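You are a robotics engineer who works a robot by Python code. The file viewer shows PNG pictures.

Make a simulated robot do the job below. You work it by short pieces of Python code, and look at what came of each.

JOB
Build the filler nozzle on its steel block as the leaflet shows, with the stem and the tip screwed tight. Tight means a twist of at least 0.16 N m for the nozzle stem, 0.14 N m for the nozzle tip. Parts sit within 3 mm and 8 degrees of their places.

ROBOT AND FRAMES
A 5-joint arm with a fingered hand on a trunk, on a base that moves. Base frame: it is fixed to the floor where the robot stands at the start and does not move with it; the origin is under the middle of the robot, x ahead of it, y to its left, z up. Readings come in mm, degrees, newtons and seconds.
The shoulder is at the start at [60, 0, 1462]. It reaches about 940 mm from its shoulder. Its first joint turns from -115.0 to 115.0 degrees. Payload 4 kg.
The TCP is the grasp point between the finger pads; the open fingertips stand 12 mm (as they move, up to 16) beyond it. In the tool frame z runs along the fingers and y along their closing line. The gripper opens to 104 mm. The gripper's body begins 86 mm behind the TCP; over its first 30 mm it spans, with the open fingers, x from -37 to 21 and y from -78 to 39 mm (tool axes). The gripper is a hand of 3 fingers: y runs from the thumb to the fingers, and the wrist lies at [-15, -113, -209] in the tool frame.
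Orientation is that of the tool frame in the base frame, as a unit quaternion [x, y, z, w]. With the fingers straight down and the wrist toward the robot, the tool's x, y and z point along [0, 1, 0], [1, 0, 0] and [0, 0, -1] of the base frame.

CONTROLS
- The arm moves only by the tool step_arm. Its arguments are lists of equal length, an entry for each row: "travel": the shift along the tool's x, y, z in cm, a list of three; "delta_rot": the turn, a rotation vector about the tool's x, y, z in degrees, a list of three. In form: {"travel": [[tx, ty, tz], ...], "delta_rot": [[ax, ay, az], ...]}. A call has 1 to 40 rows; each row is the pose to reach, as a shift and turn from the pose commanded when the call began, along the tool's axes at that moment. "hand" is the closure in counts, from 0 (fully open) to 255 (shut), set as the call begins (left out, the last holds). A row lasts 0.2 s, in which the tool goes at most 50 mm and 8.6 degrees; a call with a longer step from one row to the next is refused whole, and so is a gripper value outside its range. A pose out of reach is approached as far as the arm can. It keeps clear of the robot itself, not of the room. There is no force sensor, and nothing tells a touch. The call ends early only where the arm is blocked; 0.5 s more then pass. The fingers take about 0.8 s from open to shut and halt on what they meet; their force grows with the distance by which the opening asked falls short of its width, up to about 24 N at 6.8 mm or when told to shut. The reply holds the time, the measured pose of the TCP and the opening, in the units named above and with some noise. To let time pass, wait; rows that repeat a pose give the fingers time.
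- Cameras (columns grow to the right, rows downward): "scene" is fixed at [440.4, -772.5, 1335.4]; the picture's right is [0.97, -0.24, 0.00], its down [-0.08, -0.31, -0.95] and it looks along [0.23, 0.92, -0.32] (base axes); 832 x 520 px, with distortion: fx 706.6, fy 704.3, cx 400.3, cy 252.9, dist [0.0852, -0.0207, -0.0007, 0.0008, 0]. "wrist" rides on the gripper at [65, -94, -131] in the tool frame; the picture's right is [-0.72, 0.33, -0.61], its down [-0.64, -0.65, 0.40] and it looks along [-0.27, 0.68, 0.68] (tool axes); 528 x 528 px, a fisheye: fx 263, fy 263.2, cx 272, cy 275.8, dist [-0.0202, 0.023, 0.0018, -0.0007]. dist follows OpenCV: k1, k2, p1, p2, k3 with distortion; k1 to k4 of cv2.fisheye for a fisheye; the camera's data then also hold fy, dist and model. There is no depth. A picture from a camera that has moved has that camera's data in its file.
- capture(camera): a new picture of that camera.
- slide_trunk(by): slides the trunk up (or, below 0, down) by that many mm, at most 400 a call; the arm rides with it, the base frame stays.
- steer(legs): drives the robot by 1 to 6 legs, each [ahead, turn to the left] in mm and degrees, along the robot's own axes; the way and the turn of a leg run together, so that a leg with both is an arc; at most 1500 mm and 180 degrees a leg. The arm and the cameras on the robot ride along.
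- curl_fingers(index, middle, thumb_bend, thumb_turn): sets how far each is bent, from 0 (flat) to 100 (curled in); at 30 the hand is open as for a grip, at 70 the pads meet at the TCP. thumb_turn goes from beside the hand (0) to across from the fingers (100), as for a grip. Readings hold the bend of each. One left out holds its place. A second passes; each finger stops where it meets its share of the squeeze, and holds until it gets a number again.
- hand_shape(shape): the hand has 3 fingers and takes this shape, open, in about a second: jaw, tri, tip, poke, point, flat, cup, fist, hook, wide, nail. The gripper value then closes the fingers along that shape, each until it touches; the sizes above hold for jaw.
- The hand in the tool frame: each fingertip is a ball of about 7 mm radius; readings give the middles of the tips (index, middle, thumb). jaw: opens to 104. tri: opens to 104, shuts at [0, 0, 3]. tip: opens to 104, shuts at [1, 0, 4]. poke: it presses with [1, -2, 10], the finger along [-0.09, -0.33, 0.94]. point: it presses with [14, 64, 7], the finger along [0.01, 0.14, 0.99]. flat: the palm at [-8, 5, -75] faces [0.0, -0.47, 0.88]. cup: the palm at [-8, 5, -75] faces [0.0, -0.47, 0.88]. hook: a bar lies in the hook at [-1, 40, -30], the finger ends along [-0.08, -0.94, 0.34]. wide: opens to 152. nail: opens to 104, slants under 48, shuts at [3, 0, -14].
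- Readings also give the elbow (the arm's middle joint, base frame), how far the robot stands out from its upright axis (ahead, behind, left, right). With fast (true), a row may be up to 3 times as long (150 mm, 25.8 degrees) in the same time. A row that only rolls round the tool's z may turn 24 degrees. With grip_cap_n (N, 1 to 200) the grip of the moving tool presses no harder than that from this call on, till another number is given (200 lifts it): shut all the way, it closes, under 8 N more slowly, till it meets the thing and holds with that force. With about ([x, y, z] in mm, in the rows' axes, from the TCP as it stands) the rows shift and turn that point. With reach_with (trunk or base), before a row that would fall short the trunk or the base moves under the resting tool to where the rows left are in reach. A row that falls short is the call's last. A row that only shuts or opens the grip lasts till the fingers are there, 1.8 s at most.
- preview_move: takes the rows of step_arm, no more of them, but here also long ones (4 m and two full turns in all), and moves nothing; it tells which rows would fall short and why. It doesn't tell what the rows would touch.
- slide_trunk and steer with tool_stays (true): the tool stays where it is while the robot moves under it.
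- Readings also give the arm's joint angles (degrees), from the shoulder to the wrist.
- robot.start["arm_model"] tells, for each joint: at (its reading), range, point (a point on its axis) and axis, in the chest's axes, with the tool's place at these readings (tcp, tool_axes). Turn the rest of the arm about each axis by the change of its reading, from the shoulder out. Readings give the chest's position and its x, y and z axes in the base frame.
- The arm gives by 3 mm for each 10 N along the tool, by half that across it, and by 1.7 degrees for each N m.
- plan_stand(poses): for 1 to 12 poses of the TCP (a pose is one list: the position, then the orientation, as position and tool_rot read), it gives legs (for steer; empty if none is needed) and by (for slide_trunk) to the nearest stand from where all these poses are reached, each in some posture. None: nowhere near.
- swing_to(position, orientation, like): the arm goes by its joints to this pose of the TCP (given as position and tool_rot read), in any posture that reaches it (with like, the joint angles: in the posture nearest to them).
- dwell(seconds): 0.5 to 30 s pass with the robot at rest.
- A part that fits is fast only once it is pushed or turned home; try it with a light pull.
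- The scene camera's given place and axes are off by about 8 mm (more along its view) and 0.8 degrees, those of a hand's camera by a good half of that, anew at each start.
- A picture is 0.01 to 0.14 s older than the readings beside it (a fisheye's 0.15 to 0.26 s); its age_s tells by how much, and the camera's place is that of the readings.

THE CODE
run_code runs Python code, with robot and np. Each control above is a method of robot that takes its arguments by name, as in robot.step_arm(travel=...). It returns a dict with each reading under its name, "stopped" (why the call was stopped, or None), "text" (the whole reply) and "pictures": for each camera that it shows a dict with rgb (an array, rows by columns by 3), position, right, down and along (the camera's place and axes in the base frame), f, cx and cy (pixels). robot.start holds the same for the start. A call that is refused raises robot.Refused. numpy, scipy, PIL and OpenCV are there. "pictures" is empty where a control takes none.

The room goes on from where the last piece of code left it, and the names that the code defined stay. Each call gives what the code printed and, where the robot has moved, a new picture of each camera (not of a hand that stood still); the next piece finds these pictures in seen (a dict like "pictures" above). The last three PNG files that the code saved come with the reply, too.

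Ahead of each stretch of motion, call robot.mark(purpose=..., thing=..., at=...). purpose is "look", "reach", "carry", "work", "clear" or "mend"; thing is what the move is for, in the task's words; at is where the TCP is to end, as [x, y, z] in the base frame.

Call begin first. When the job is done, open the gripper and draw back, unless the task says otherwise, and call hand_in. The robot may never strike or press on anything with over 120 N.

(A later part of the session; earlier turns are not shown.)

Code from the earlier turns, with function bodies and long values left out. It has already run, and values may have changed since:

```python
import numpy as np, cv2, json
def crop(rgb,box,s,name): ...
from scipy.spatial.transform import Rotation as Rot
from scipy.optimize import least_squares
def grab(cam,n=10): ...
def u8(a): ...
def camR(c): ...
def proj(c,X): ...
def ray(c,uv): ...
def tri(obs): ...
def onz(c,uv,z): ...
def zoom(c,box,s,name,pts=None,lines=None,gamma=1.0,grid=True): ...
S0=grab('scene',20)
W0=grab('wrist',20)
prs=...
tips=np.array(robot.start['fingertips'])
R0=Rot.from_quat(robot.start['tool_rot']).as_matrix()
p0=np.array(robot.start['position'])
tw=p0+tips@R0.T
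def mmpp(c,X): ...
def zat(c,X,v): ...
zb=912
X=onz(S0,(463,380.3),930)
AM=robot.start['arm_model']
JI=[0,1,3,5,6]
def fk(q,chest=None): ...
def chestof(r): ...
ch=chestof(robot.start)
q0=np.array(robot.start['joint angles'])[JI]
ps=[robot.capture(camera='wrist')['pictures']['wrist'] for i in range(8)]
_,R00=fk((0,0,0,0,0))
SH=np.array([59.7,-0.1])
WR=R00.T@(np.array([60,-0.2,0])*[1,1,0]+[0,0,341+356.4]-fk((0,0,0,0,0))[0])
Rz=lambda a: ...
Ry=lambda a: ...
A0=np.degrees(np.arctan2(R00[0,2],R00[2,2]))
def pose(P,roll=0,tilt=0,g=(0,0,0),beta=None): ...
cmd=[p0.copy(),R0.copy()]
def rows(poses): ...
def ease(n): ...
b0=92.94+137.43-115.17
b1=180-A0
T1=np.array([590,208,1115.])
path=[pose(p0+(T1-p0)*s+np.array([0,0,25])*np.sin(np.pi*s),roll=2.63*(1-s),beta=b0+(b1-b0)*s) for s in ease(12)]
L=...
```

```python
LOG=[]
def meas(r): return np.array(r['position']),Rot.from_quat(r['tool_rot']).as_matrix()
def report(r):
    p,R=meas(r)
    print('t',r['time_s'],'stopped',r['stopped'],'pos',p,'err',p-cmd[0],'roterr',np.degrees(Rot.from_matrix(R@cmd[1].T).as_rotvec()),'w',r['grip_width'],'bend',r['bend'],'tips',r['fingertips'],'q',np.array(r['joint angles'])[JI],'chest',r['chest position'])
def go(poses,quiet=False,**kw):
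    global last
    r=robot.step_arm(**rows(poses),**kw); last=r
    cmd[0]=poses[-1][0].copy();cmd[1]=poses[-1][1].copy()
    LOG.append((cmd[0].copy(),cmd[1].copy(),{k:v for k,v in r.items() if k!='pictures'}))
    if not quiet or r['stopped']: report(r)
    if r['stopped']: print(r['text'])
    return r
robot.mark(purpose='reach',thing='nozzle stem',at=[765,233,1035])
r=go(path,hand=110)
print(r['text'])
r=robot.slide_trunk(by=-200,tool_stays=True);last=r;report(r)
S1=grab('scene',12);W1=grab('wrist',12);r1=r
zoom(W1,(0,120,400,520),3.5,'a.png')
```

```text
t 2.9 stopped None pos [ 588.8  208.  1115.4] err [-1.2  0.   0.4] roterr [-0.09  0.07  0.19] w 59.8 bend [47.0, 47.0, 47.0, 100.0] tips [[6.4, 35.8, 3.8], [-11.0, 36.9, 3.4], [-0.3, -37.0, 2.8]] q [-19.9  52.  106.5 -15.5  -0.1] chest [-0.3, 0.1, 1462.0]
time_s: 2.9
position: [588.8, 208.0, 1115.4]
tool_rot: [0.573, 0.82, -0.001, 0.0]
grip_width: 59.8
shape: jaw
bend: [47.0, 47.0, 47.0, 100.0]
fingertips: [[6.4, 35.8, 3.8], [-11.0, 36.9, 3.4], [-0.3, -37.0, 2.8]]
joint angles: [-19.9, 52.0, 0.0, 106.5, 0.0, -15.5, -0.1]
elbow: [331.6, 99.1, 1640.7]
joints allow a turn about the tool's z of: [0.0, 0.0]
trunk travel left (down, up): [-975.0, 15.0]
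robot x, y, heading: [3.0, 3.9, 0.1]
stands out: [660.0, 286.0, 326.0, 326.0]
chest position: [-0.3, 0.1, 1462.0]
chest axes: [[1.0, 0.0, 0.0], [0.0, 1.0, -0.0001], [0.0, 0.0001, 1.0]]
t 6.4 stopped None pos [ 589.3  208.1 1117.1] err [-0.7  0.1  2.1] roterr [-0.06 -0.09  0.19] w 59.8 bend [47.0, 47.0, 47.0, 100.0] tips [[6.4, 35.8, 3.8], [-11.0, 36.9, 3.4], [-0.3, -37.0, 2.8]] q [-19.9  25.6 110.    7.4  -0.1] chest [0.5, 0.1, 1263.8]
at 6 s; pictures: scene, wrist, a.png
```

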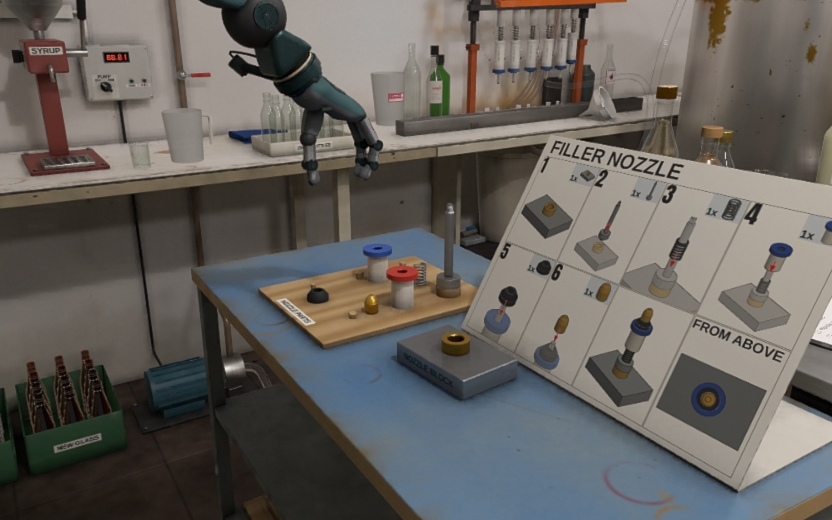

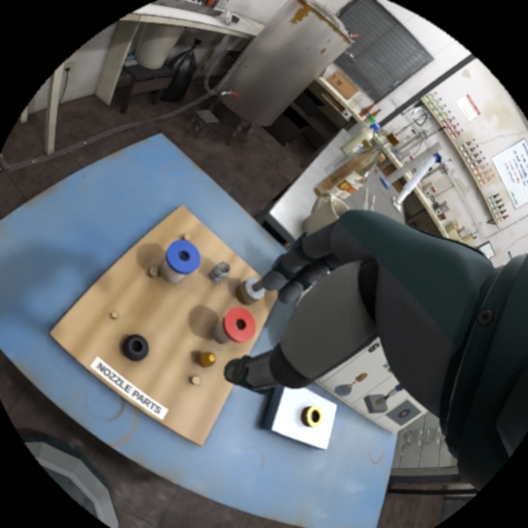

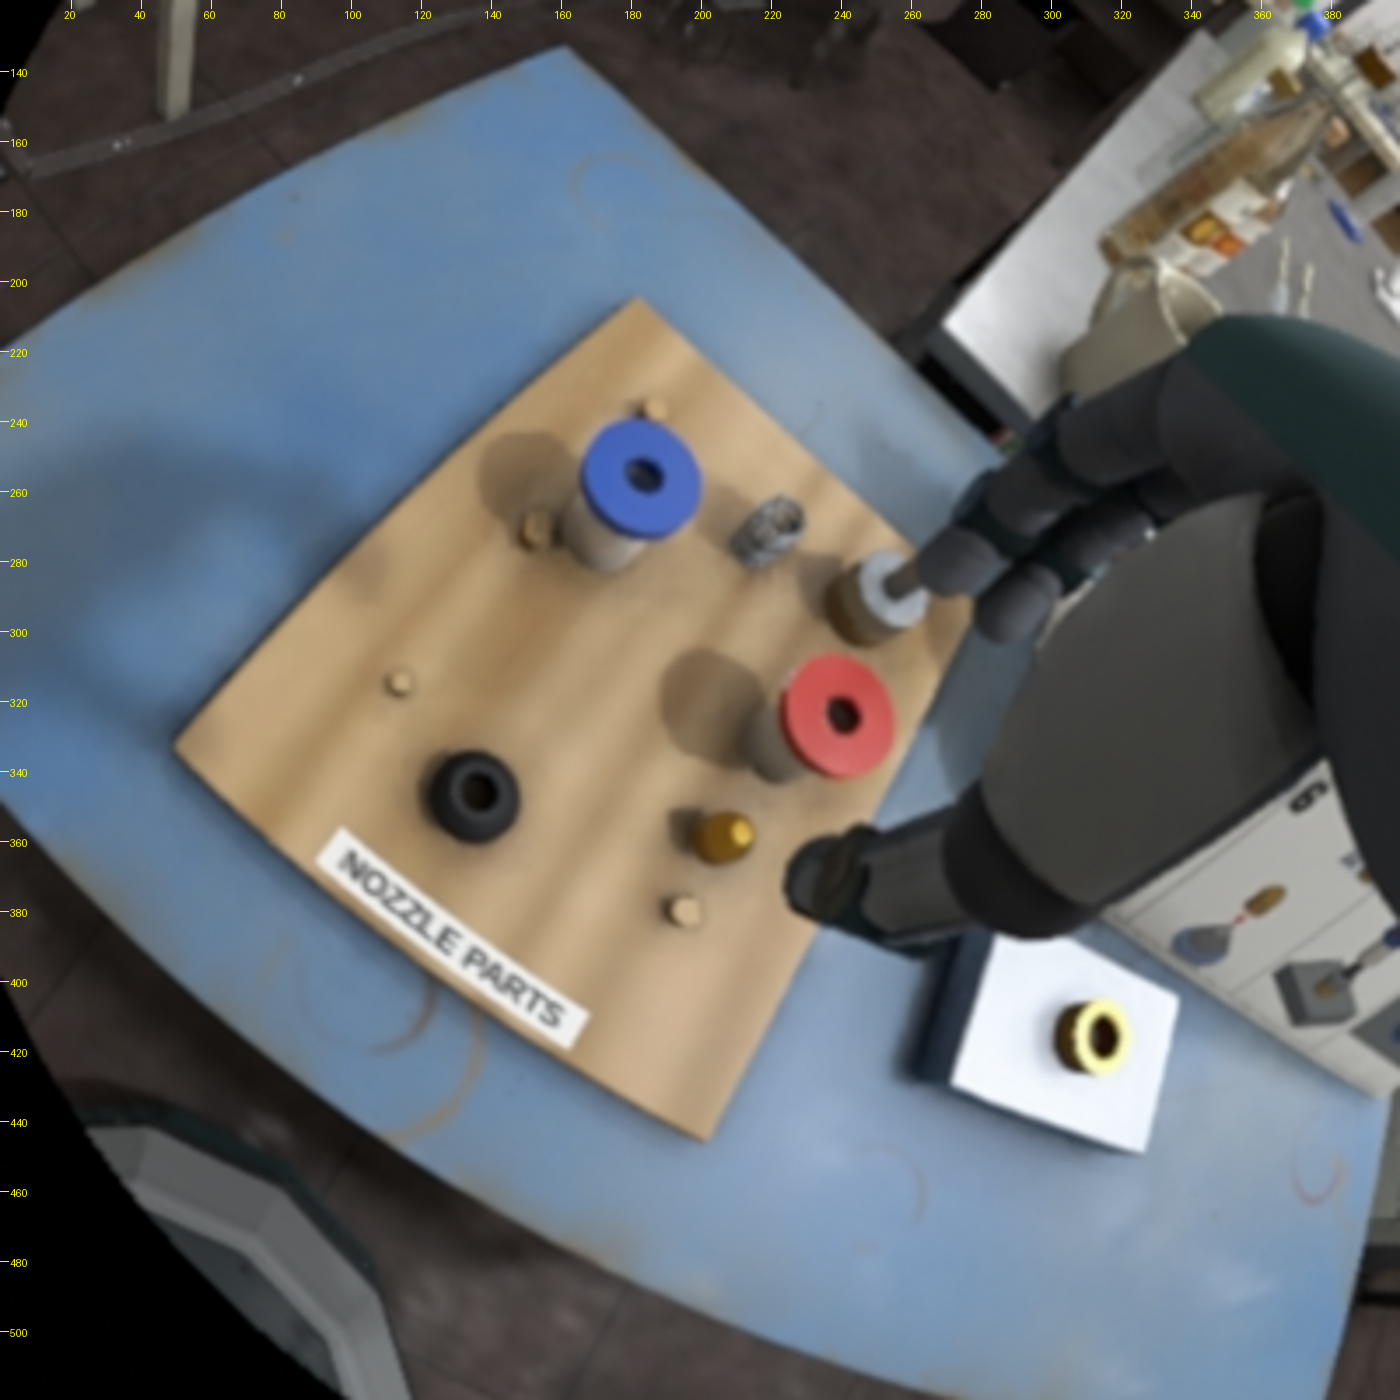

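```python
# nominal mount of wrist camera
def mount(c,r):
    p,R=meas(r); return R.T@(c['position']-p), camR(c)@R
print(mount(W0,robot.start),mount(W1,r1))
zoom(S1,(285,100,400,195),11,'a.png',gamma=0.7,pts=proj(S1,meas(r1)[0]+np.array(r1['fingertips'])@meas(r1)[1].T))
zoom(W1,(200,240,320,400),8,'b.png',gamma=0.6,pts=proj(W1,meas(r1)[0]+np.array(r1['fingertips'])@meas(r1)[1].T))
OBS={'A':{'S':(257.9,288.5),'W0':(221,281),'W1':(49.2,332.6)},
'B':{'S':(412.8,255.2),'W0':(266,256),'W1':(182.4,204.1)},
'C':{'S':(323.1,343.9),'W1':(202.1,445.5)},
'T2':{'S':(419.5,227.1),'W0':(235,216),'W1':(161.5,132.4)},
'T1':{'S':(191,268.5),'W0':(129,215)},
'blue':{'S':(377,247.6),'W1':(183.2,255.5)},
'red':{'S':(401.6,270.7),'W1':(240.1,323.8)},
'cone':{'S':(317.1,289.2),'W0':(277.5,304.8),'W1':(136.4,345.8)},
'boss':{'S':(455.4,337.8),'W0':(380,377.5),'W1':(314.4,416.1)},
'tip':{'S':(371,294.3),'W1':(211.5,357.5)},
'collar':{'S':(448,275.7),'W1':(254.4,288.1)},
'k1':{'S':(396.7,341.5),'W1':(271.2,429.5)},
'k2':{'S':(463,380.3),'W1':(326.4,448.6)},
'k3':{'S':(516.8,359.5),'W1':(336.4,404.6)}}
CAM={'S':S0,'W0':W0,'W1':W1}
for k,o in OBS.items(): print(k,*tri([(CAM[c],uv) for c,uv in o.items()]))
```

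```text
(array([  65.28,  -94.68, -132.76]), array([[-0.72,  0.33, -0.61],
       [-0.64, -0.65,  0.4 ],
       [-0.27,  0.68,  0.68]])) (array([  64.8 ,  -93.93, -130.01]), array([[-0.72,  0.33, -0.61],
       [-0.64, -0.65,  0.4 ],
       [-0.27,  0.68,  0.68]]))
A [471.5  325.2  912.13] [array([0.7, 0.2]), array([0.9, 1. ]), array([-2.3, -1. ])]
B [754.34 419.49 914.94] [array([-0.6,  0.5]), array([0.3, 0.6]), array([ 0.1, -1.2])]
C [547.52 100.27 910.85] [array([ 1.4, -0.4]), array([-1.1,  0.9])]
T2 [821.66 624.88 903.74] [array([-1.1,  1. ]), array([0.3, 1. ]), array([ 0.6, -2.1])]
T1 [360.52 480.61 901.52] [array([-0.1,  0.3]), array([ 0.2, -0.3])]
blue [665.05 315.85 969.42] [array([-1. ,  0.7]), array([ 1.3, -0.9])]
red [679.63 201.69 968.37] [array([-0.6,  0.4]), array([ 0.7, -0.5])]
cone [558.13 254.18 929.54] [array([0.1, 0.4]), array([0.7, 0.1]), array([-0.9, -0.5])]
boss [702.39   4.93 946.87] [array([-0. , -0.7]), array([-1. ,  0.2]), array([1.1, 0.5])]
tip [629.71 187.43 940.75] [array([-0.3,  0.1]), array([ 0.3, -0.2])]
collar [761.23 228.05 942.81] [array([-0.9,  0.8]), array([ 1. , -0.7])]
k1 [636.2   46.52 929.08] [array([ 0.4, -0.2]), array([-0.3,  0.2])]
k2 [689.22 -69.9  928.18] [array([ 1.1, -0.8]), array([-0.7,  0.6])]
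k3 [770.01 -36.3  928.62] [array([ 0.5, -0.5]), array([-0.4,  0.3])]
at 6 s; pictures: a.png, b.png
```

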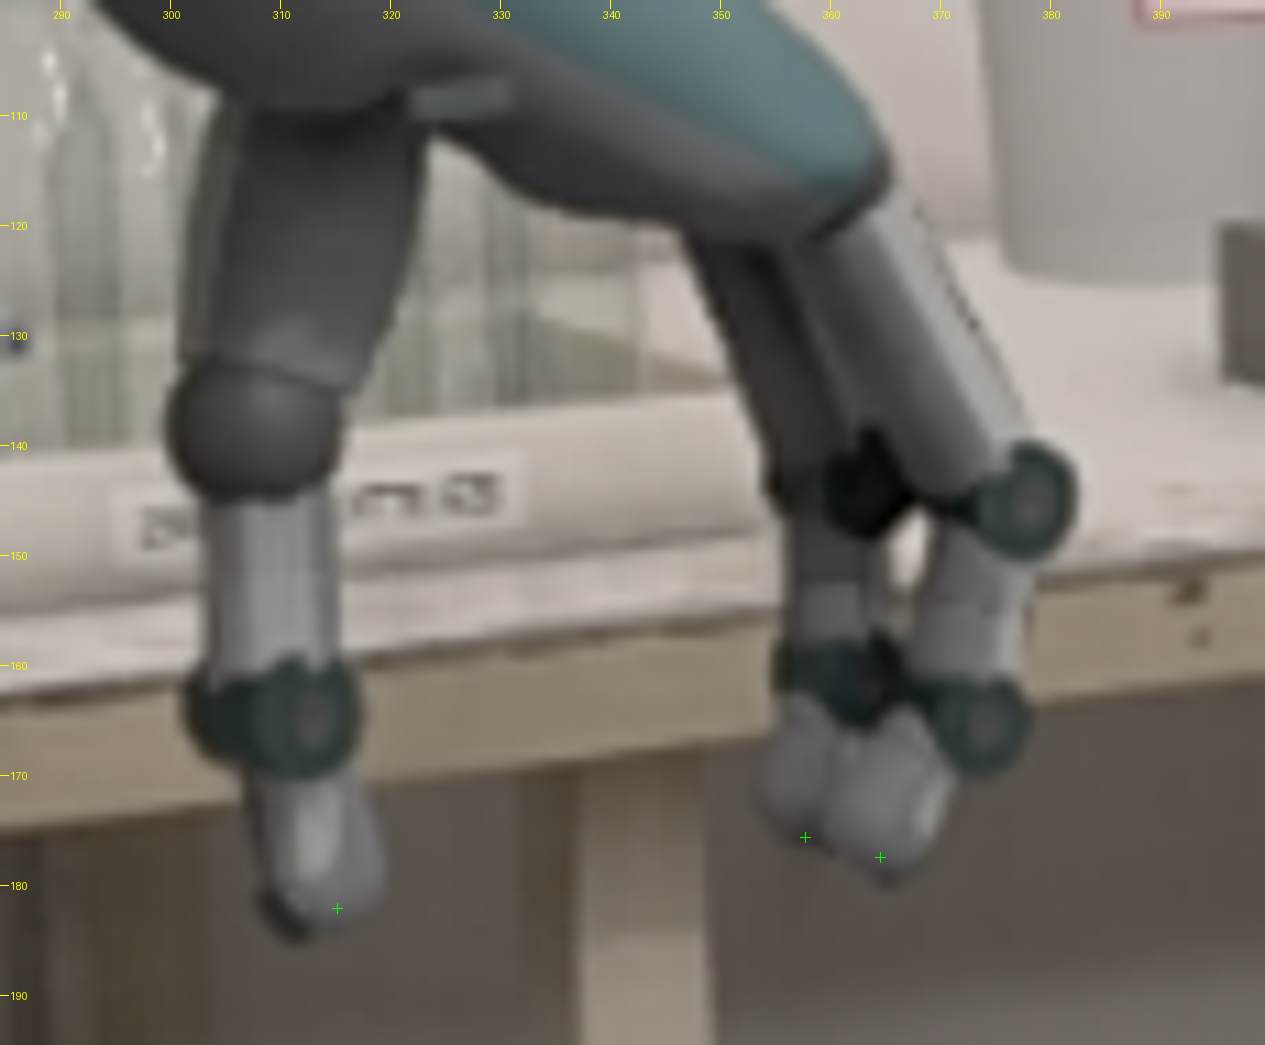

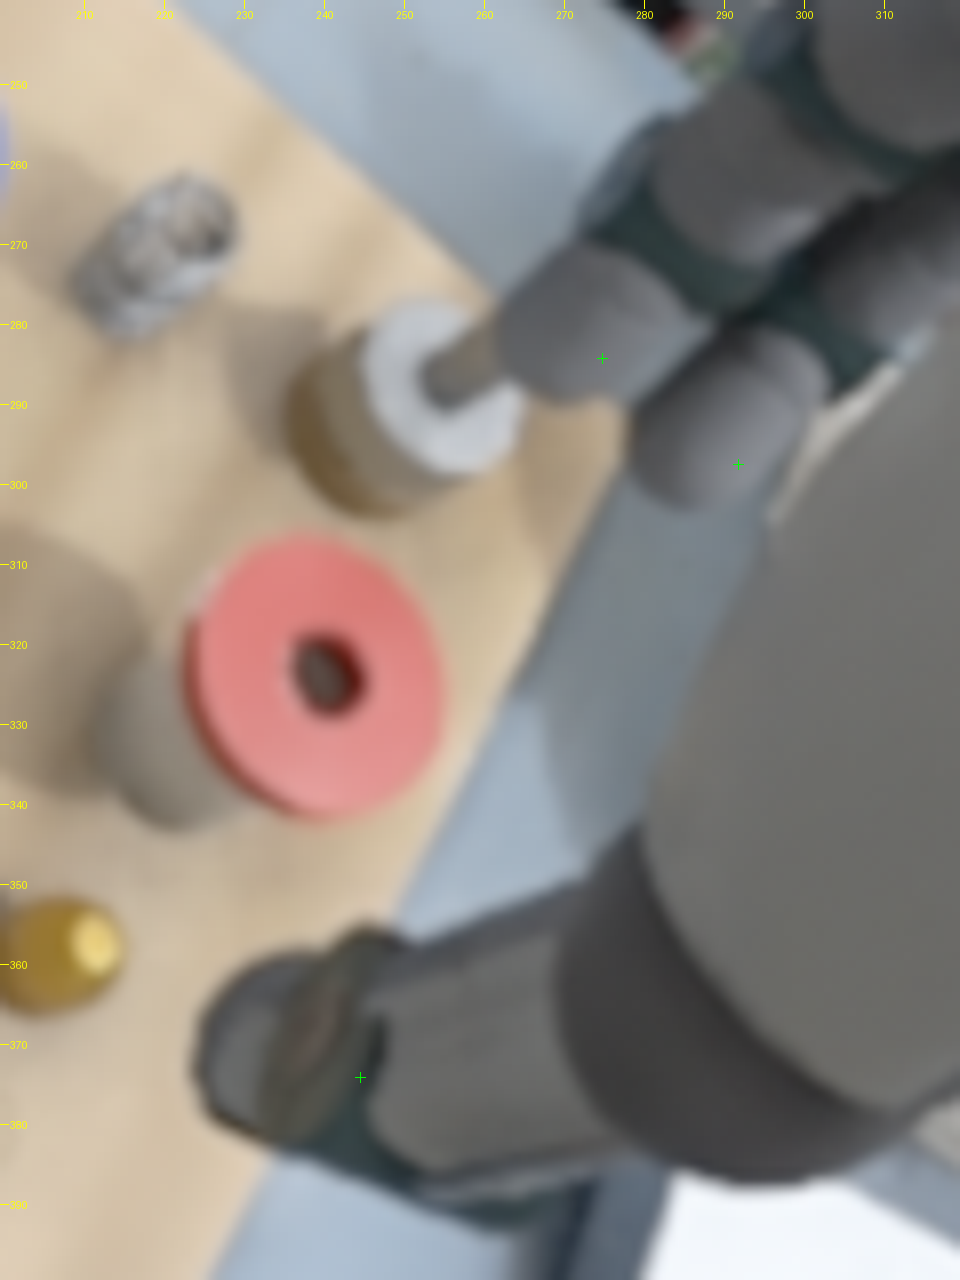

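```python
print(seen['wrist']['position'],W1['position'],np.round(seen['wrist']['right'],4).tolist(),np.round(W1['right'],4).tolist())
for c,r in((W0,robot.start),(W1,r1)):
    m=mount(c,r);print(np.round(m[1],4).tolist())
    q=np.array(r['joint angles'])[JI];p,R=fk(q,chestof(r));print('fk',p,'read',r['position'],'mount via fk',R.T@(c['position']-p),np.round(camR(c)@R,4).tolist())
pv=robot.preview_move(travel=[[0,0,0]],delta_rot=[[0,0,0]]);print(pv)
print(cmd[0]+np.array(r1['fingertips'])@cmd[1].T)
print(r1['text'])
```

```text
[ 478.6  236.8 1246.9] [ 478.6  236.8 1246.9] [0.5521, -0.5625, 0.6155] [0.5521, -0.5625, 0.6155]
[[-0.7192, 0.326, -0.6135], [-0.6404, -0.6535, 0.4035], [-0.2694, 0.6831, 0.6788]]
fk [ 281.38  182.15 1021.13] read [281.6, 182.4, 1020.3] mount via fk [  65.46  -94.47 -132.02] [[-0.7197, 0.326, -0.613], [-0.6395, -0.6551, 0.4023], [-0.2704, 0.6816, 0.68]]
[[-0.719, 0.3257, -0.614], [-0.6402, -0.6544, 0.4025], [-0.2706, 0.6824, 0.679]]
fk [ 589.99  207.54 1117.33] read [589.3, 208.1, 1117.1] mount via fk [  65.41  -94.7  -129.63] [[-0.718, 0.3265, -0.6147], [-0.6418, -0.6524, 0.403], [-0.2695, 0.6839, 0.678]]
{'stopped': None, 'text': 'every row is in reach\nfingertips at the last pose, as now bent (base frame): [[621.0, 225.0, 1112.0], [628.0, 210.0, 1112.0], [555.0, 195.0, 1113.0]]', 'every row is in reach': '', 'fingertips at the last pose, as now bent (base frame)': [[621.0, 225.0, 1112.0], [628.0, 210.0, 1112.0], [555.0, 195.0, 1113.0]], 'pictures': {}}
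[[ 621.48  226.21 1111.2 ]
 [ 628.44  210.23 1111.6 ]
 [ 555.32  195.11 1112.2 ]]
time_s: 6.4
position: [589.3, 208.1, 1117.1]
tool_rot: [0.573, 0.82, 0.0, 0.001]
grip_width: 59.8
shape: jaw
bend: [47.0, 47.0, 47.0, 100.0]
fingertips: [[6.4, 35.8, 3.8], [-11.0, 36.9, 3.4], [-0.3, -37.0, 2.8]]
joint angles: [-19.9, 25.6, 0.0, 110.0, 0.0, 7.4, -0.1]
elbow: [227.9, 62.1, 1554.5]
trunk travel left (down, up): [-775.0, 215.0]
robot x, y, heading: [3.0, 3.9, 0.1]
stands out: [660.0, 286.0, 326.0, 326.0]
chest position: [0.5, 0.1, 1263.8]
chest axes: [[1.0, 0.0, 0.0], [0.0, 1.0, -0.0002], [0.0, 0.0002, 1.0]]
at 6 s; pictures: scene, wrist
```

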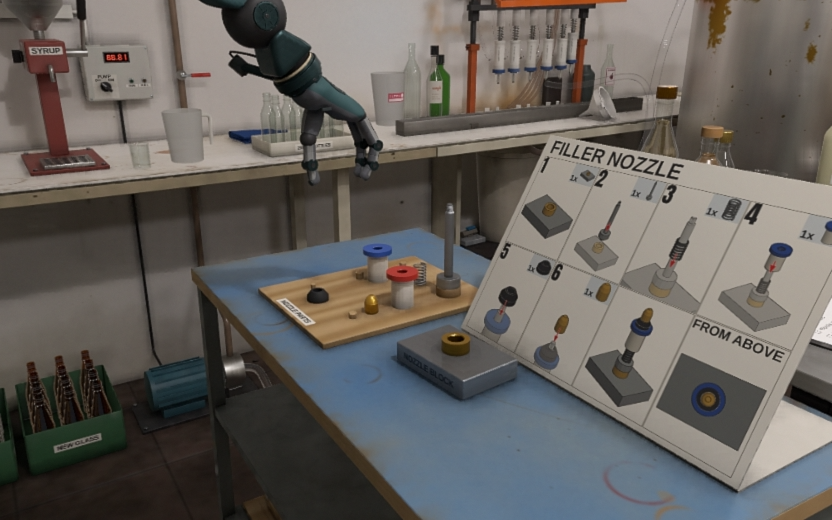

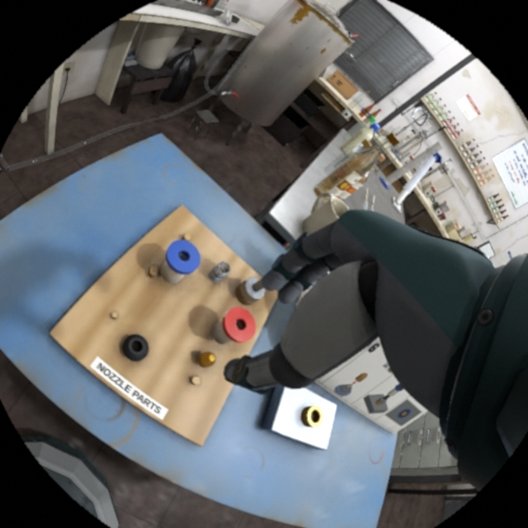

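```python
def tipsprev(rw): 
    return np.array(robot.preview_move(**rw)['fingertips at the last pose, as now bent (base frame)'])
def cmdcheck(n=12):
    rng=np.random.default_rng(0);E=[]
    for i in range(n):
        d=np.array([(i+.5)/n,((i*5)%n+.5)/n,((i*7)%n+.5)/n])-.5
        T=tipsprev(rows([(cmd[0]+d,cmd[1])]))
        E.append(T-(cmd[0]+d+np.array(last['fingertips'])@cmd[1].T))
    return np.mean(E,0)
E=cmdcheck();print(E)
def line(P0,P1,n,**k):
    return [pose(np.array(P0)+(np.array(P1)-np.array(P0))*s,**k) for s in ease(n)]
G=np.array([-2.5,0.8,3.5])
cur=cmd[0]+cmd[1]@G
r=go(line(cur,[761,228,1088],7,g=G),hand=140)
S2=grab('scene',12);W2=grab('wrist',12);r2=r
print(mount(W2,r2)[0],cmd[1].T@(W2['position']-cmd[0]))
zoom(W2,(0,150,400,528),3.5,'a.png')
zoom(S2,(400,130,500,240),10,'b.png',gamma=0.7)
```

```text
[[-0.06 -0.8   0.47]
 [-0.27 -0.48  0.07]
 [-0.48 -0.2   0.47]]
t 8.3 stopped None pos [ 758.4  229.7 1093.2] err [-1.1  -0.46  1.7 ] roterr [-0.09  0.07 -0.05] w 47.3 bend [52.0, 52.0, 51.0, 100.0] tips [[6.5, 30.4, 2.7], [-11.1, 30.6, 3.7], [-0.2, -30.3, 3.1]] q [-17.   52.9  65.5  24.7  -0.1] chest [0.3, 0.0, 1263.9]
[  64.41  -93.1  -130.63] [  64.52  -94.01 -132.41]
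at 8 s; pictures: scene, wrist, a.png, b.png
```

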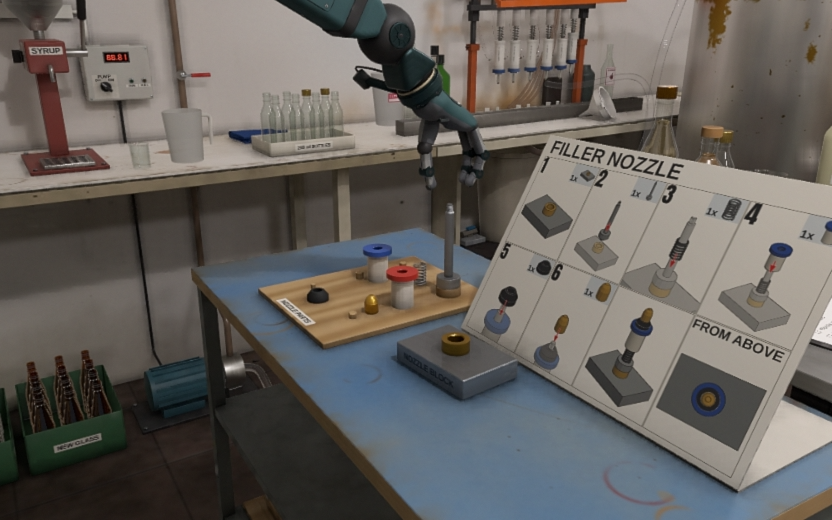

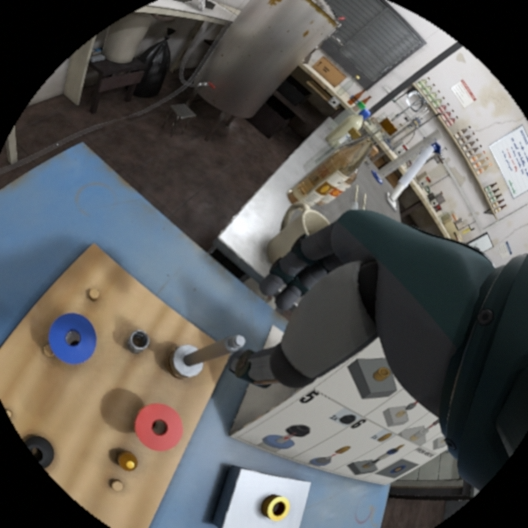

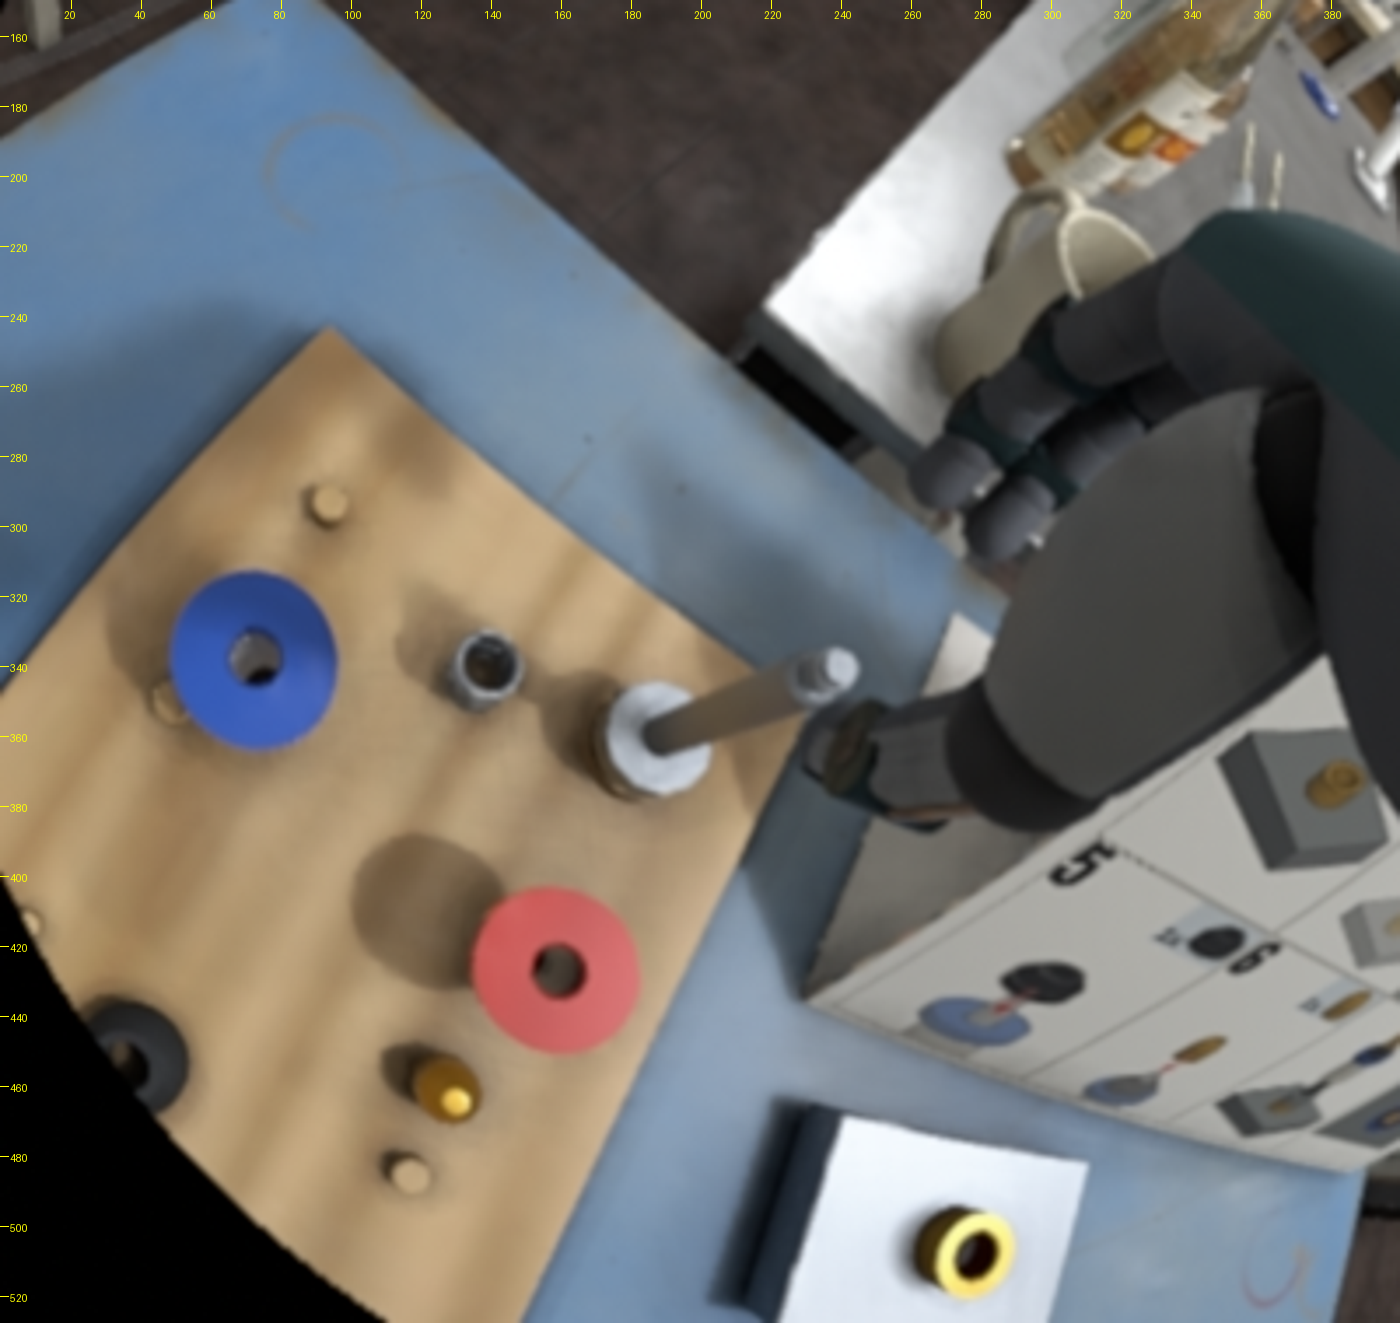

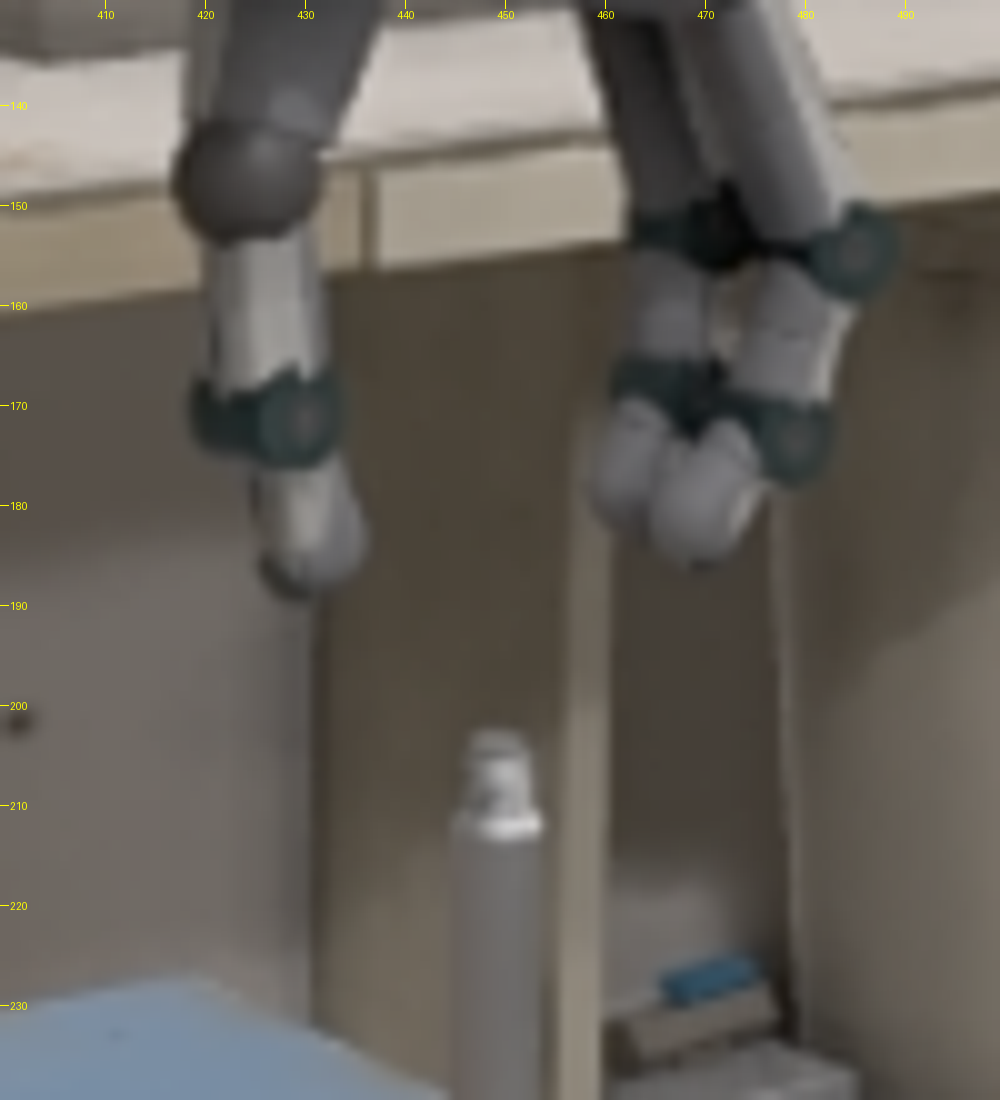

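```python
for k,uv in dict(B=(93.8,242.6),blue=(72.4,337.5),red=(159.2,426.6),boss=(278.4,507.8),tip=(129.8,463.8),collar=(187.8,360.4),k3=(310.4,481.8)).items(): OBS[k]['W2']=uv
OBS['k0']={'S':(448.5,323.8),'W2':(240.4,468.4)}
OBS['stemtop']={'S':(449.1,203.4),'W2':(239.5,340.1)}
OBS['spring']={'S':(419.5,263.7),'W1':(222.5,267.3),'W2':(139.2,338.9)}
OBS['peg1']={'S':(402,262),'W1':(186.6,236.4),'W2':(93.5,292.6)}
OBS['peg2']={'S':(352.2,312.2),'W1':(195.2,379.5),'W2':(116.6,484.9)}
CAM['W2']=W2
M0=np.array([65,-94,-131.]);MR=Rot.from_matrix(np.mean([mount(W0,robot.start)[1],mount(W1,r1)[1],mount(W2,r2)[1]],0)).as_matrix()
def toolof(c):
    R=MR.T@camR(c);R=R.T
    return c['position']-R@M0,R
for c,r in((W0,robot.start),(W1,r1),(W2,r2)): print(toolof(c)[0],r['position'])
def adj(c,x):
    d=dict(c);M=camR(c);d['position']=c['position']+np.array(x[:3])@M
    M=Rot.from_rotvec(np.radians(x[3:6])).as_matrix()@M
    d['right'],d['down'],d['along']=M;return d
FT=[('W0',robot.start,{1:(149.9,235.2),2:(72.8,292.4)},{}),('W1',r1,{0:(357.7,171.3),1:(364.0,173.9),2:(314.5,178.1)},{0:(271,280.1),1:(287,294.5)}),('W2',r2,{0:(463.1,178),1:(469,181.2),2:(431.7,183.5)},{})]
def BA():
    names=list(OBS);wn=[c for c in CAM if c!='S']
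    X0=np.array([tri([(CAM[c],uv) for c,uv in OBS[k].items()])[0] for k in names])
    def unpack(x):
        C={'S':adj(CAM['S'],x[:6])}
        for i,w in enumerate(wn): C[w]=adj(adj(CAM[w],x[12+6*i:18+6*i]),x[6:12])
        return C,dict(zip(names,x[12+6*len(wn):].reshape(-1,3)))
    def res(x):
        C,X=unpack(x);o=[x[:3]/[5,5,8],x[3:6]/.5,x[6:9]/3,x[9:12]/.3]
        for i in range(len(wn)): o+=[x[12+6*i:15+6*i]/.3,x[15+6*i:18+6*i]/.05]
        for k in names:
            for c,uv in OBS[k].items(): o.append((proj(C[c],X[k])[0]-uv)/(0.8 if k in('T1','T2') else .4))
        for w,r,so,wo in FT:
            p,R=toolof(CAM[w]);T=p+np.array(r['fingertips'])@R.T
            for i,uv in so.items(): o.append((proj(C['S'],T[i])[0]-uv)/.7)
            for i,uv in wo.items(): o.append((proj(C[w],T[i])[0]-uv)/1.)
        o.append((X['stemtop']-X['collar'])[:2]/.7)
        for a,b in(('A','B'),('A','C'),('T1','T2'),('blue','red'),('k0','k1'),('k0','k2'),('k0','k3')): o.append([(X[a][2]-X[b][2])/.3])
        return np.concatenate(o)
    s=least_squares(res,np.r_[np.zeros(12+6*len(wn)),X0.ravel()],loss='soft_l1')
    C,X=unpack(s.x);sd=np.sqrt(np.diag(np.linalg.inv(s.jac.T@s.jac)))
    print('scene',s.x[:6],sd[:6],'\nwrist',s.x[6:12],sd[6:12],'cost',s.cost)
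    for k in names: print(k,X[k],{c:np.round(proj(C[c],X[k])[0]-uv,1).tolist() for c,uv in OBS[k].items()})
    for w,r,so,wo in FT:
        p,R=toolof(CAM[w]);T=p+np.array(r['fingertips'])@R.T
        print(w,[proj(C['S'],T[i])[0]-uv for i,uv in so.items()],[proj(C[w],T[i])[0]-uv for i,uv in wo.items()])
    return s.x[:6],s.x[6:12],X
XS,XW,PT=BA()
```

```text
[ 280.33  181.79 1021.6 ] [281.6, 182.4, 1020.3]
[ 589.42  207.71 1116.15] [589.3, 208.1, 1117.1]
[ 759.41  229.6  1092.75] [758.4, 229.7, 1093.2]
scene [ 5.13 -1.37  8.39  0.4   0.32 -0.23] [3.23 2.38 1.71 0.13 0.18 0.1 ] 
wrist [ 5.22  1.02 -2.07  0.61  0.55 -0.24] [0.84 0.84 0.87 0.13 0.15 0.16] cost 22.835571338292795
A [469.78 321.69 909.04] {'S': [0.0, -0.5], 'W0': [0.0, 0.6], 'W1': [-0.1, -0.1]}
B [753.12 415.51 909.09] {'S': [0.6, -0.0], 'W0': [0.1, -0.0], 'W1': [-0.7, 0.3], 'W2': [-0.1, -0.1]}
C [545.18  94.44 909.02] {'S': [0.3, -0.1], 'W1': [-0.2, 0.2]}
T2 [819.5  619.81 897.84] {'S': [0.1, -0.1], 'W0': [0.4, 0.4], 'W1': [-0.4, -0.3]}
T1 [360.29 477.96 897.84] {'S': [0.1, -0.5], 'W0': [-0.3, 0.4]}
blue [664.47 312.81 964.59] {'S': [-0.2, 0.0], 'W1': [0.3, -0.0], 'W2': [-0.1, -0.0]}
red [678.38 196.71 964.62] {'S': [0.1, 0.1], 'W1': [-0.0, -0.0], 'W2': [-0.0, 0.0]}
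cone [556.71 249.74 925.84] {'S': [-0.1, 0.3], 'W0': [0.2, -0.2], 'W1': [0.0, -0.1]}
boss [699.69  -0.44 943.91] {'S': [-0.1, 0.2], 'W0': [-0.4, -0.3], 'W1': [0.3, -0.1], 'W2': [0.0, 0.2]}
tip [628.15 182.62 937.17] {'S': [-0.1, 0.1], 'W1': [0.0, -0.2], 'W2': [0.1, 0.1]}
collar [758.79 223.21 939.05] {'S': [-0.3, 0.2], 'W1': [0.0, -0.2], 'W2': [0.2, -0.1]}
k1 [633.64  40.23 927.48] {'S': [-0.1, 0.0], 'W1': [0.1, -0.1]}
k2 [685.32 -76.08 927.48] {'S': [0.2, -0.2], 'W1': [-0.4, 0.3]}
k3 [765.47 -42.2  927.43] {'S': [0.3, -0.4], 'W1': [-0.3, 0.4], 'W2': [-0.0, 0.1]}
k0 [714.17  75.64 927.48] {'S': [-0.3, 0.2], 'W2': [0.2, -0.2]}
stemtop [ 758.97  223.46 1056.47] {'S': [-0.0, -0.0], 'W2': [0.0, 0.1]}
spring [726.5  275.75 943.48] {'S': [-0.4, 0.2], 'W1': [0.9, 0.0], 'W2': [-0.1, -0.2]}
peg1 [716.48 351.6  921.42] {'S': [0.1, -0.0], 'W1': [-0.2, -0.2], 'W2': [0.0, 0.2]}
peg2 [597.52 170.37 917.18] {'S': [-0.1, -0.1], 'W1': [-0.0, 0.1], 'W2': [0.1, -0.1]}
W0 [array([0.39, 0.17]), array([-0.37, -0.23])] []
W1 [array([0.  , 0.55]), array([ 0.53, -0.27]), array([0.05, 0.43])] [array([-0.65,  0.8 ]), array([ 0.44, -0.64])]
W2 [array([-0.49, -0.45]), array([ 0.48, -0.82]), array([-0.04, -0.  ])] []
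at 8 s; pictures: none, as the robot has not moved
```

```python
cS=lambda c:adj(c,XS); cW=lambda c:adj(c,XW)
cmd[0]=cmd[0]+np.array([-0.2,-0.5,0.8])
def yawof(R): return np.degrees(np.arctan2(R[1,1],R[0,1]))
for ro in(-60,-50,-40,0,40,50,60):
    p,R=pose([699.7,-0.4,1050],roll=ro,g=G);print(ro,yawof(R),np.degrees(np.arcsin(R[2,0])),p+R@M0)
def curG(g=None): return cmd[0]+cmd[1]@(G if g is None else g)
def blend(P0,P1,ro0,ro1,n,g=None,arc=(0,0,0),t0=0,t1=0):
    P0=np.array(P0,float);P1=np.array(P1,float)
    return [pose(P0+(P1-P0)*s+np.array(arc)*np.sin(np.pi*s),roll=ro0+(ro1-ro0)*s,tilt=t0+(t1-t0)*s,g=G if g is None else g) for s in ease(n)]
def snap(n=8):
    global S,W
    S=cS(grab('scene',n));w=grab('wrist',n);W=cW(w);W['tool']=toolof(w);W['raw']=w
    p,R=W['tool'];print('tool(cam)',p,'vs cmd',p-cmd[0],np.degrees(Rot.from_matrix(R@cmd[1].T).as_rotvec()))
    return S,W
def tipsW():
    p,R=W['tool'];return p+np.array(last['fingertips'])@R.T
STEM=np.array([758.9,223.3])
pth=blend(curG(),[*STEM,1022],0,-50,10)
print(robot.preview_move(**rows(pth))['text'])
robot.mark(purpose='reach',thing='nozzle stem',at=pth[-1][0].tolist())
r=go(pth)
S3,W3=snap();print(tipsW())
ax=[[*STEM,z] for z in(939,1022,1056.5)]
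zoom(S,(395,160,505,270),10,'a.png',gamma=0.7,pts=list(proj(S,tipsW()))+list(proj(S,ax)))
zoom(W,(120,220,340,420),6,'b.png',gamma=0.7,pts=list(proj(W,tipsW()))+list(proj(W,ax)))
```

```text
-60 46.023966946055 -46.198418813796636 [ 530.4    31.22 1094.38]
-50 39.49464116991363 -35.65907339709473 [ 541.8    42.14 1119.93]
-40 32.11980197032628 -26.803284270185888 [ 555.13   51.59 1139.61]
0 -1.1447671037542435 -0.007086751363532873 [ 606.27   69.   1184.49]
40 -33.888245382652585 26.79095668717677 [ 620.8    52.15 1200.49]
50 -40.98801654892838 35.64798552374671 [ 612.7    44.01 1198.64]
60 -47.19824132593899 46.18897545009486 [ 598.36   34.96 1191.82]
every row is in reach
fingertips at the last pose, as now bent (base frame): [[769.0, 253.0, 1017.0], [781.0, 245.0, 1026.0], [739.0, 198.0, 1021.0]]
t 10.8 stopped None pos [ 755.3  225.3 1024. ] err [0.25 0.45 0.61] roterr [-0.03 -0.03  0.04] w 47.3 bend [52.0, 52.0, 51.0, 100.0] tips [[6.5, 30.4, 2.7], [-11.1, 30.6, 3.7], [-0.2, -30.3, 3.1]] q [-19.3  54.7  81.   -5.3 -50. ] chest [0.5, 0.1, 1263.9]
tool(cam) [ 753.53  225.13 1023.9 ] vs cmd [-1.52  0.28  0.51] [ 0.09 -0.01  0.11]
[[ 766.92  252.68 1017.96]
 [ 779.53  244.75 1027.4 ]
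 [ 738.74  198.61 1021.45]]
at 11 s; pictures: scene, wrist, a.png, b.png
```

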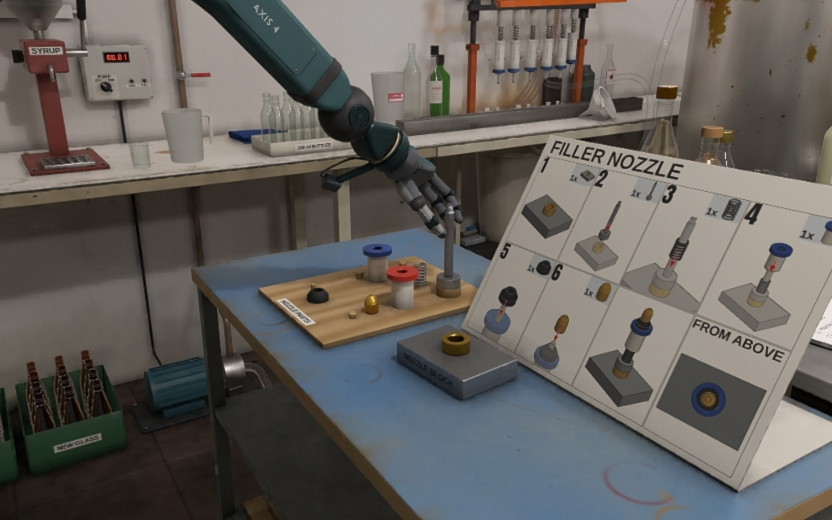

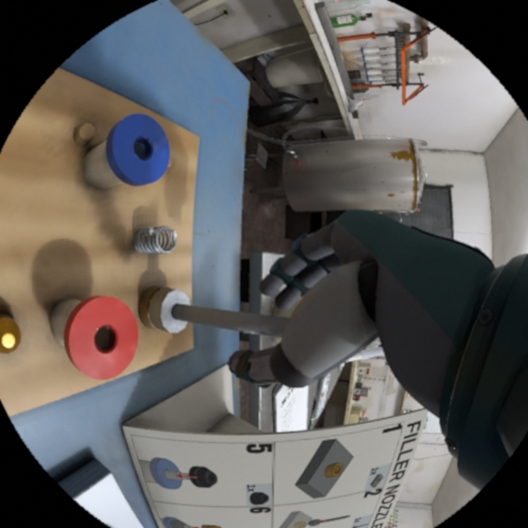

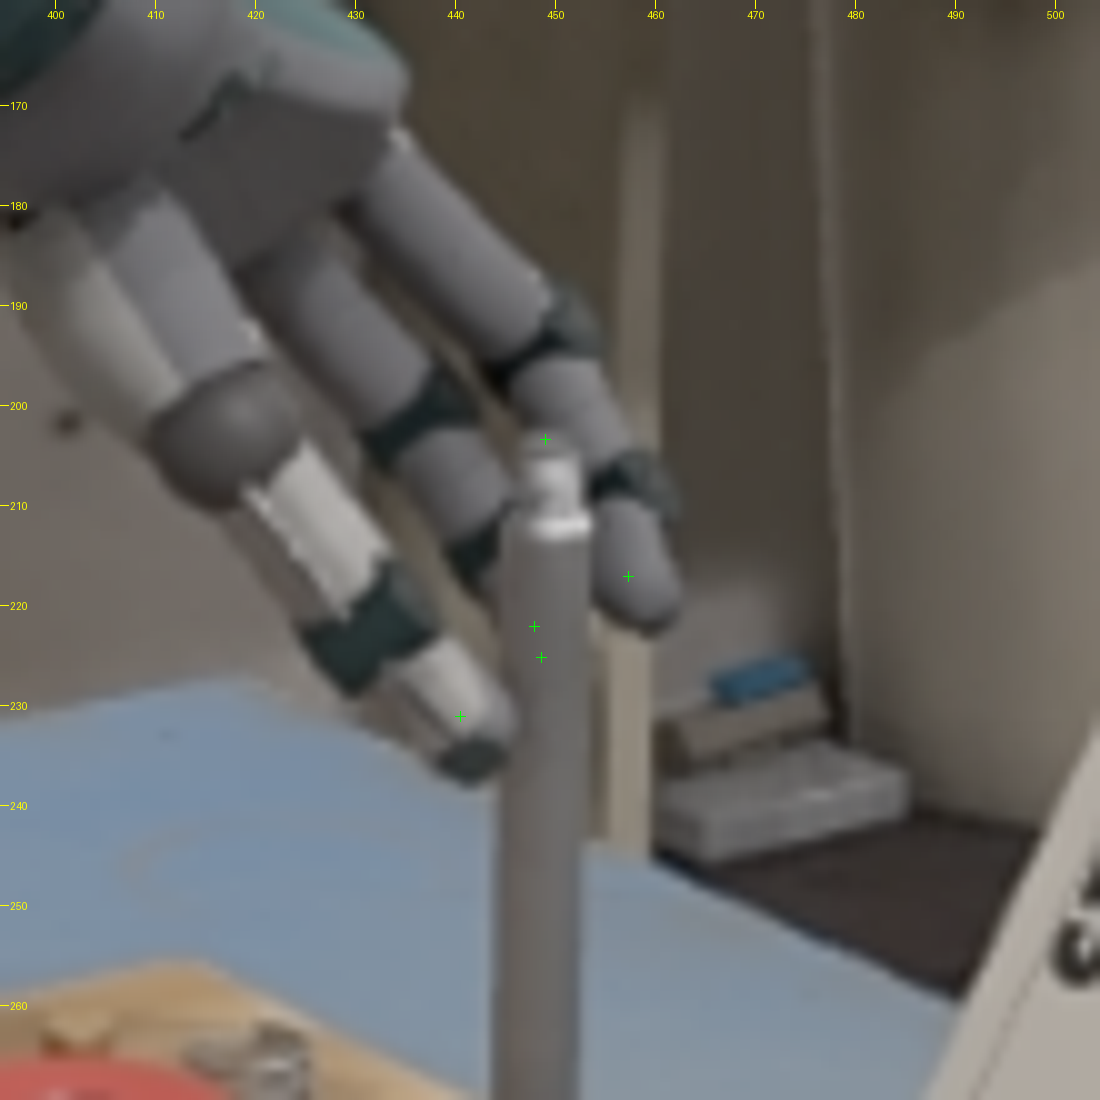

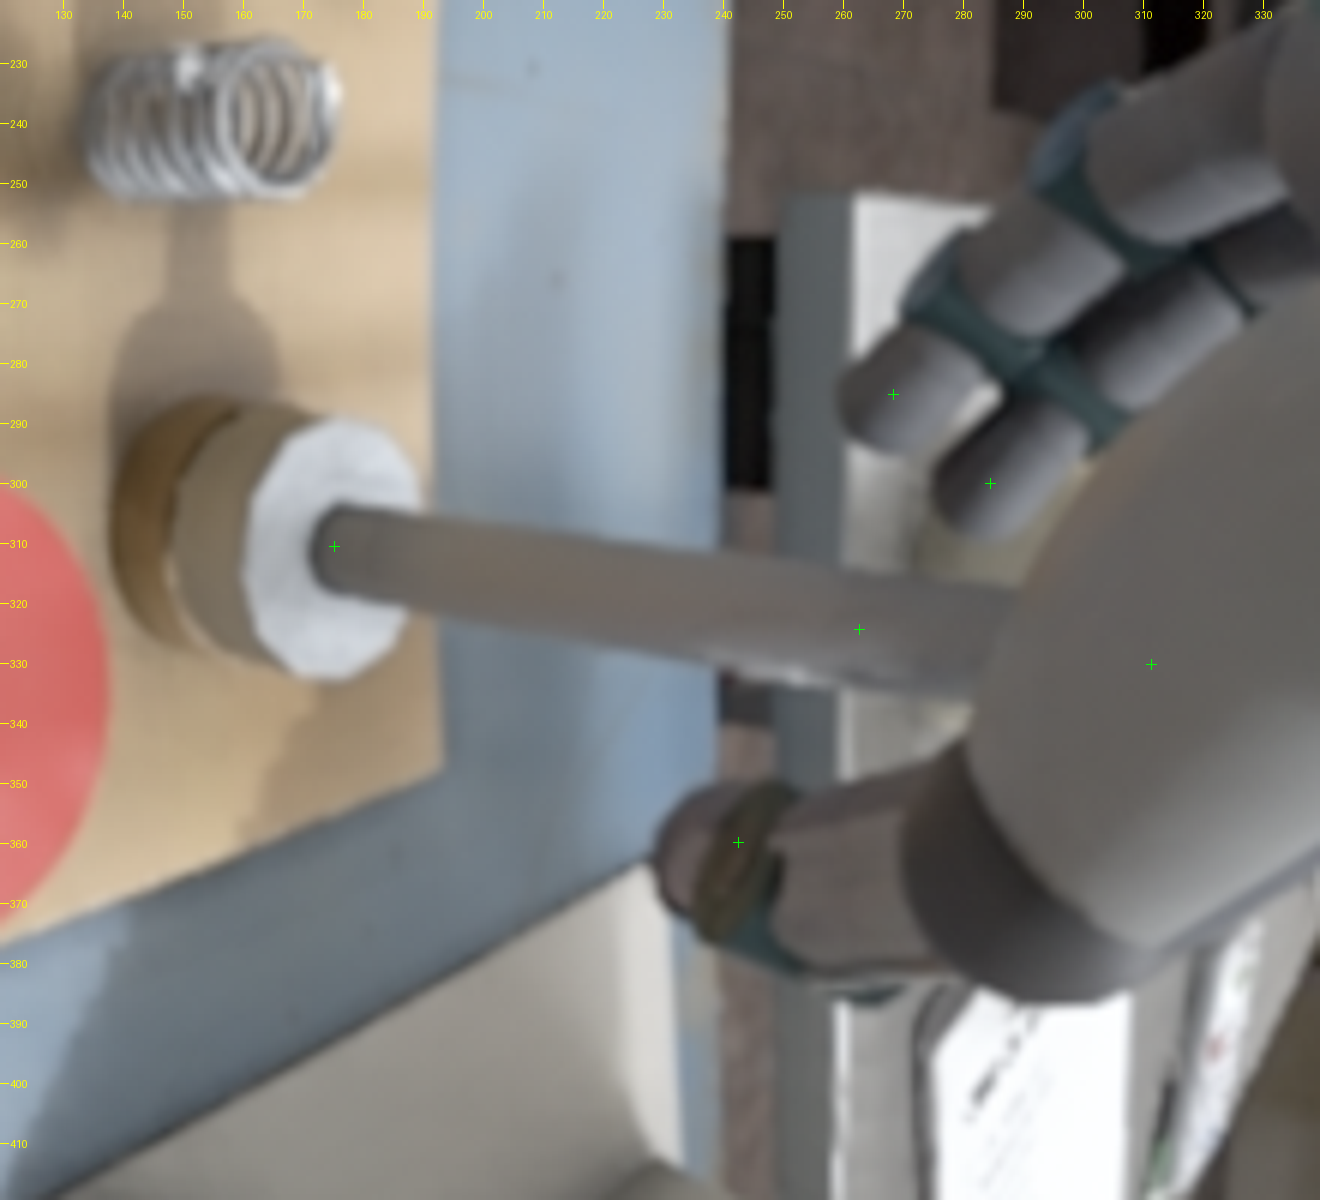

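```python
def hold(n=1): return [(cmd[0].copy(),cmd[1].copy())]*n
r=go(hold(),hand=255,grip_cap_n=14)
snap();print(tipsW())
zoom(S,(395,190,505,305),10,'a.png',gamma=0.7,pts=list(proj(S,tipsW()))+list(proj(S,ax)))
zoom(W,(120,220,340,420),6,'b.png',gamma=0.7,pts=list(proj(W,tipsW()))+list(proj(W,ax)))
```

```text
t 12.7 stopped None pos [ 755.4  225.3 1023.8] err [0.35 0.45 0.41] roterr [0.03 0.18 0.02] w 5.3 bend [69.0, 67.0, 67.0, 100.0] tips [[6.5, 8.5, 4.6], [-11.5, 10.9, 3.9], [1.5, -10.4, 3.4]] q [-19.3  54.6  81.   -5.1 -50. ] chest [0.7, 0.2, 1263.9]
tool(cam) [ 754.84  225.93 1023.47] vs cmd [-0.21  1.09  0.08] [ 0.   -0.01  0.01]
[[ 757.29  234.48 1015.94]
 [ 770.52  228.75 1027.01]
 [ 749.82  216.79 1019.83]]
at 13 s; pictures: scene, wrist, a.png, b.png
```

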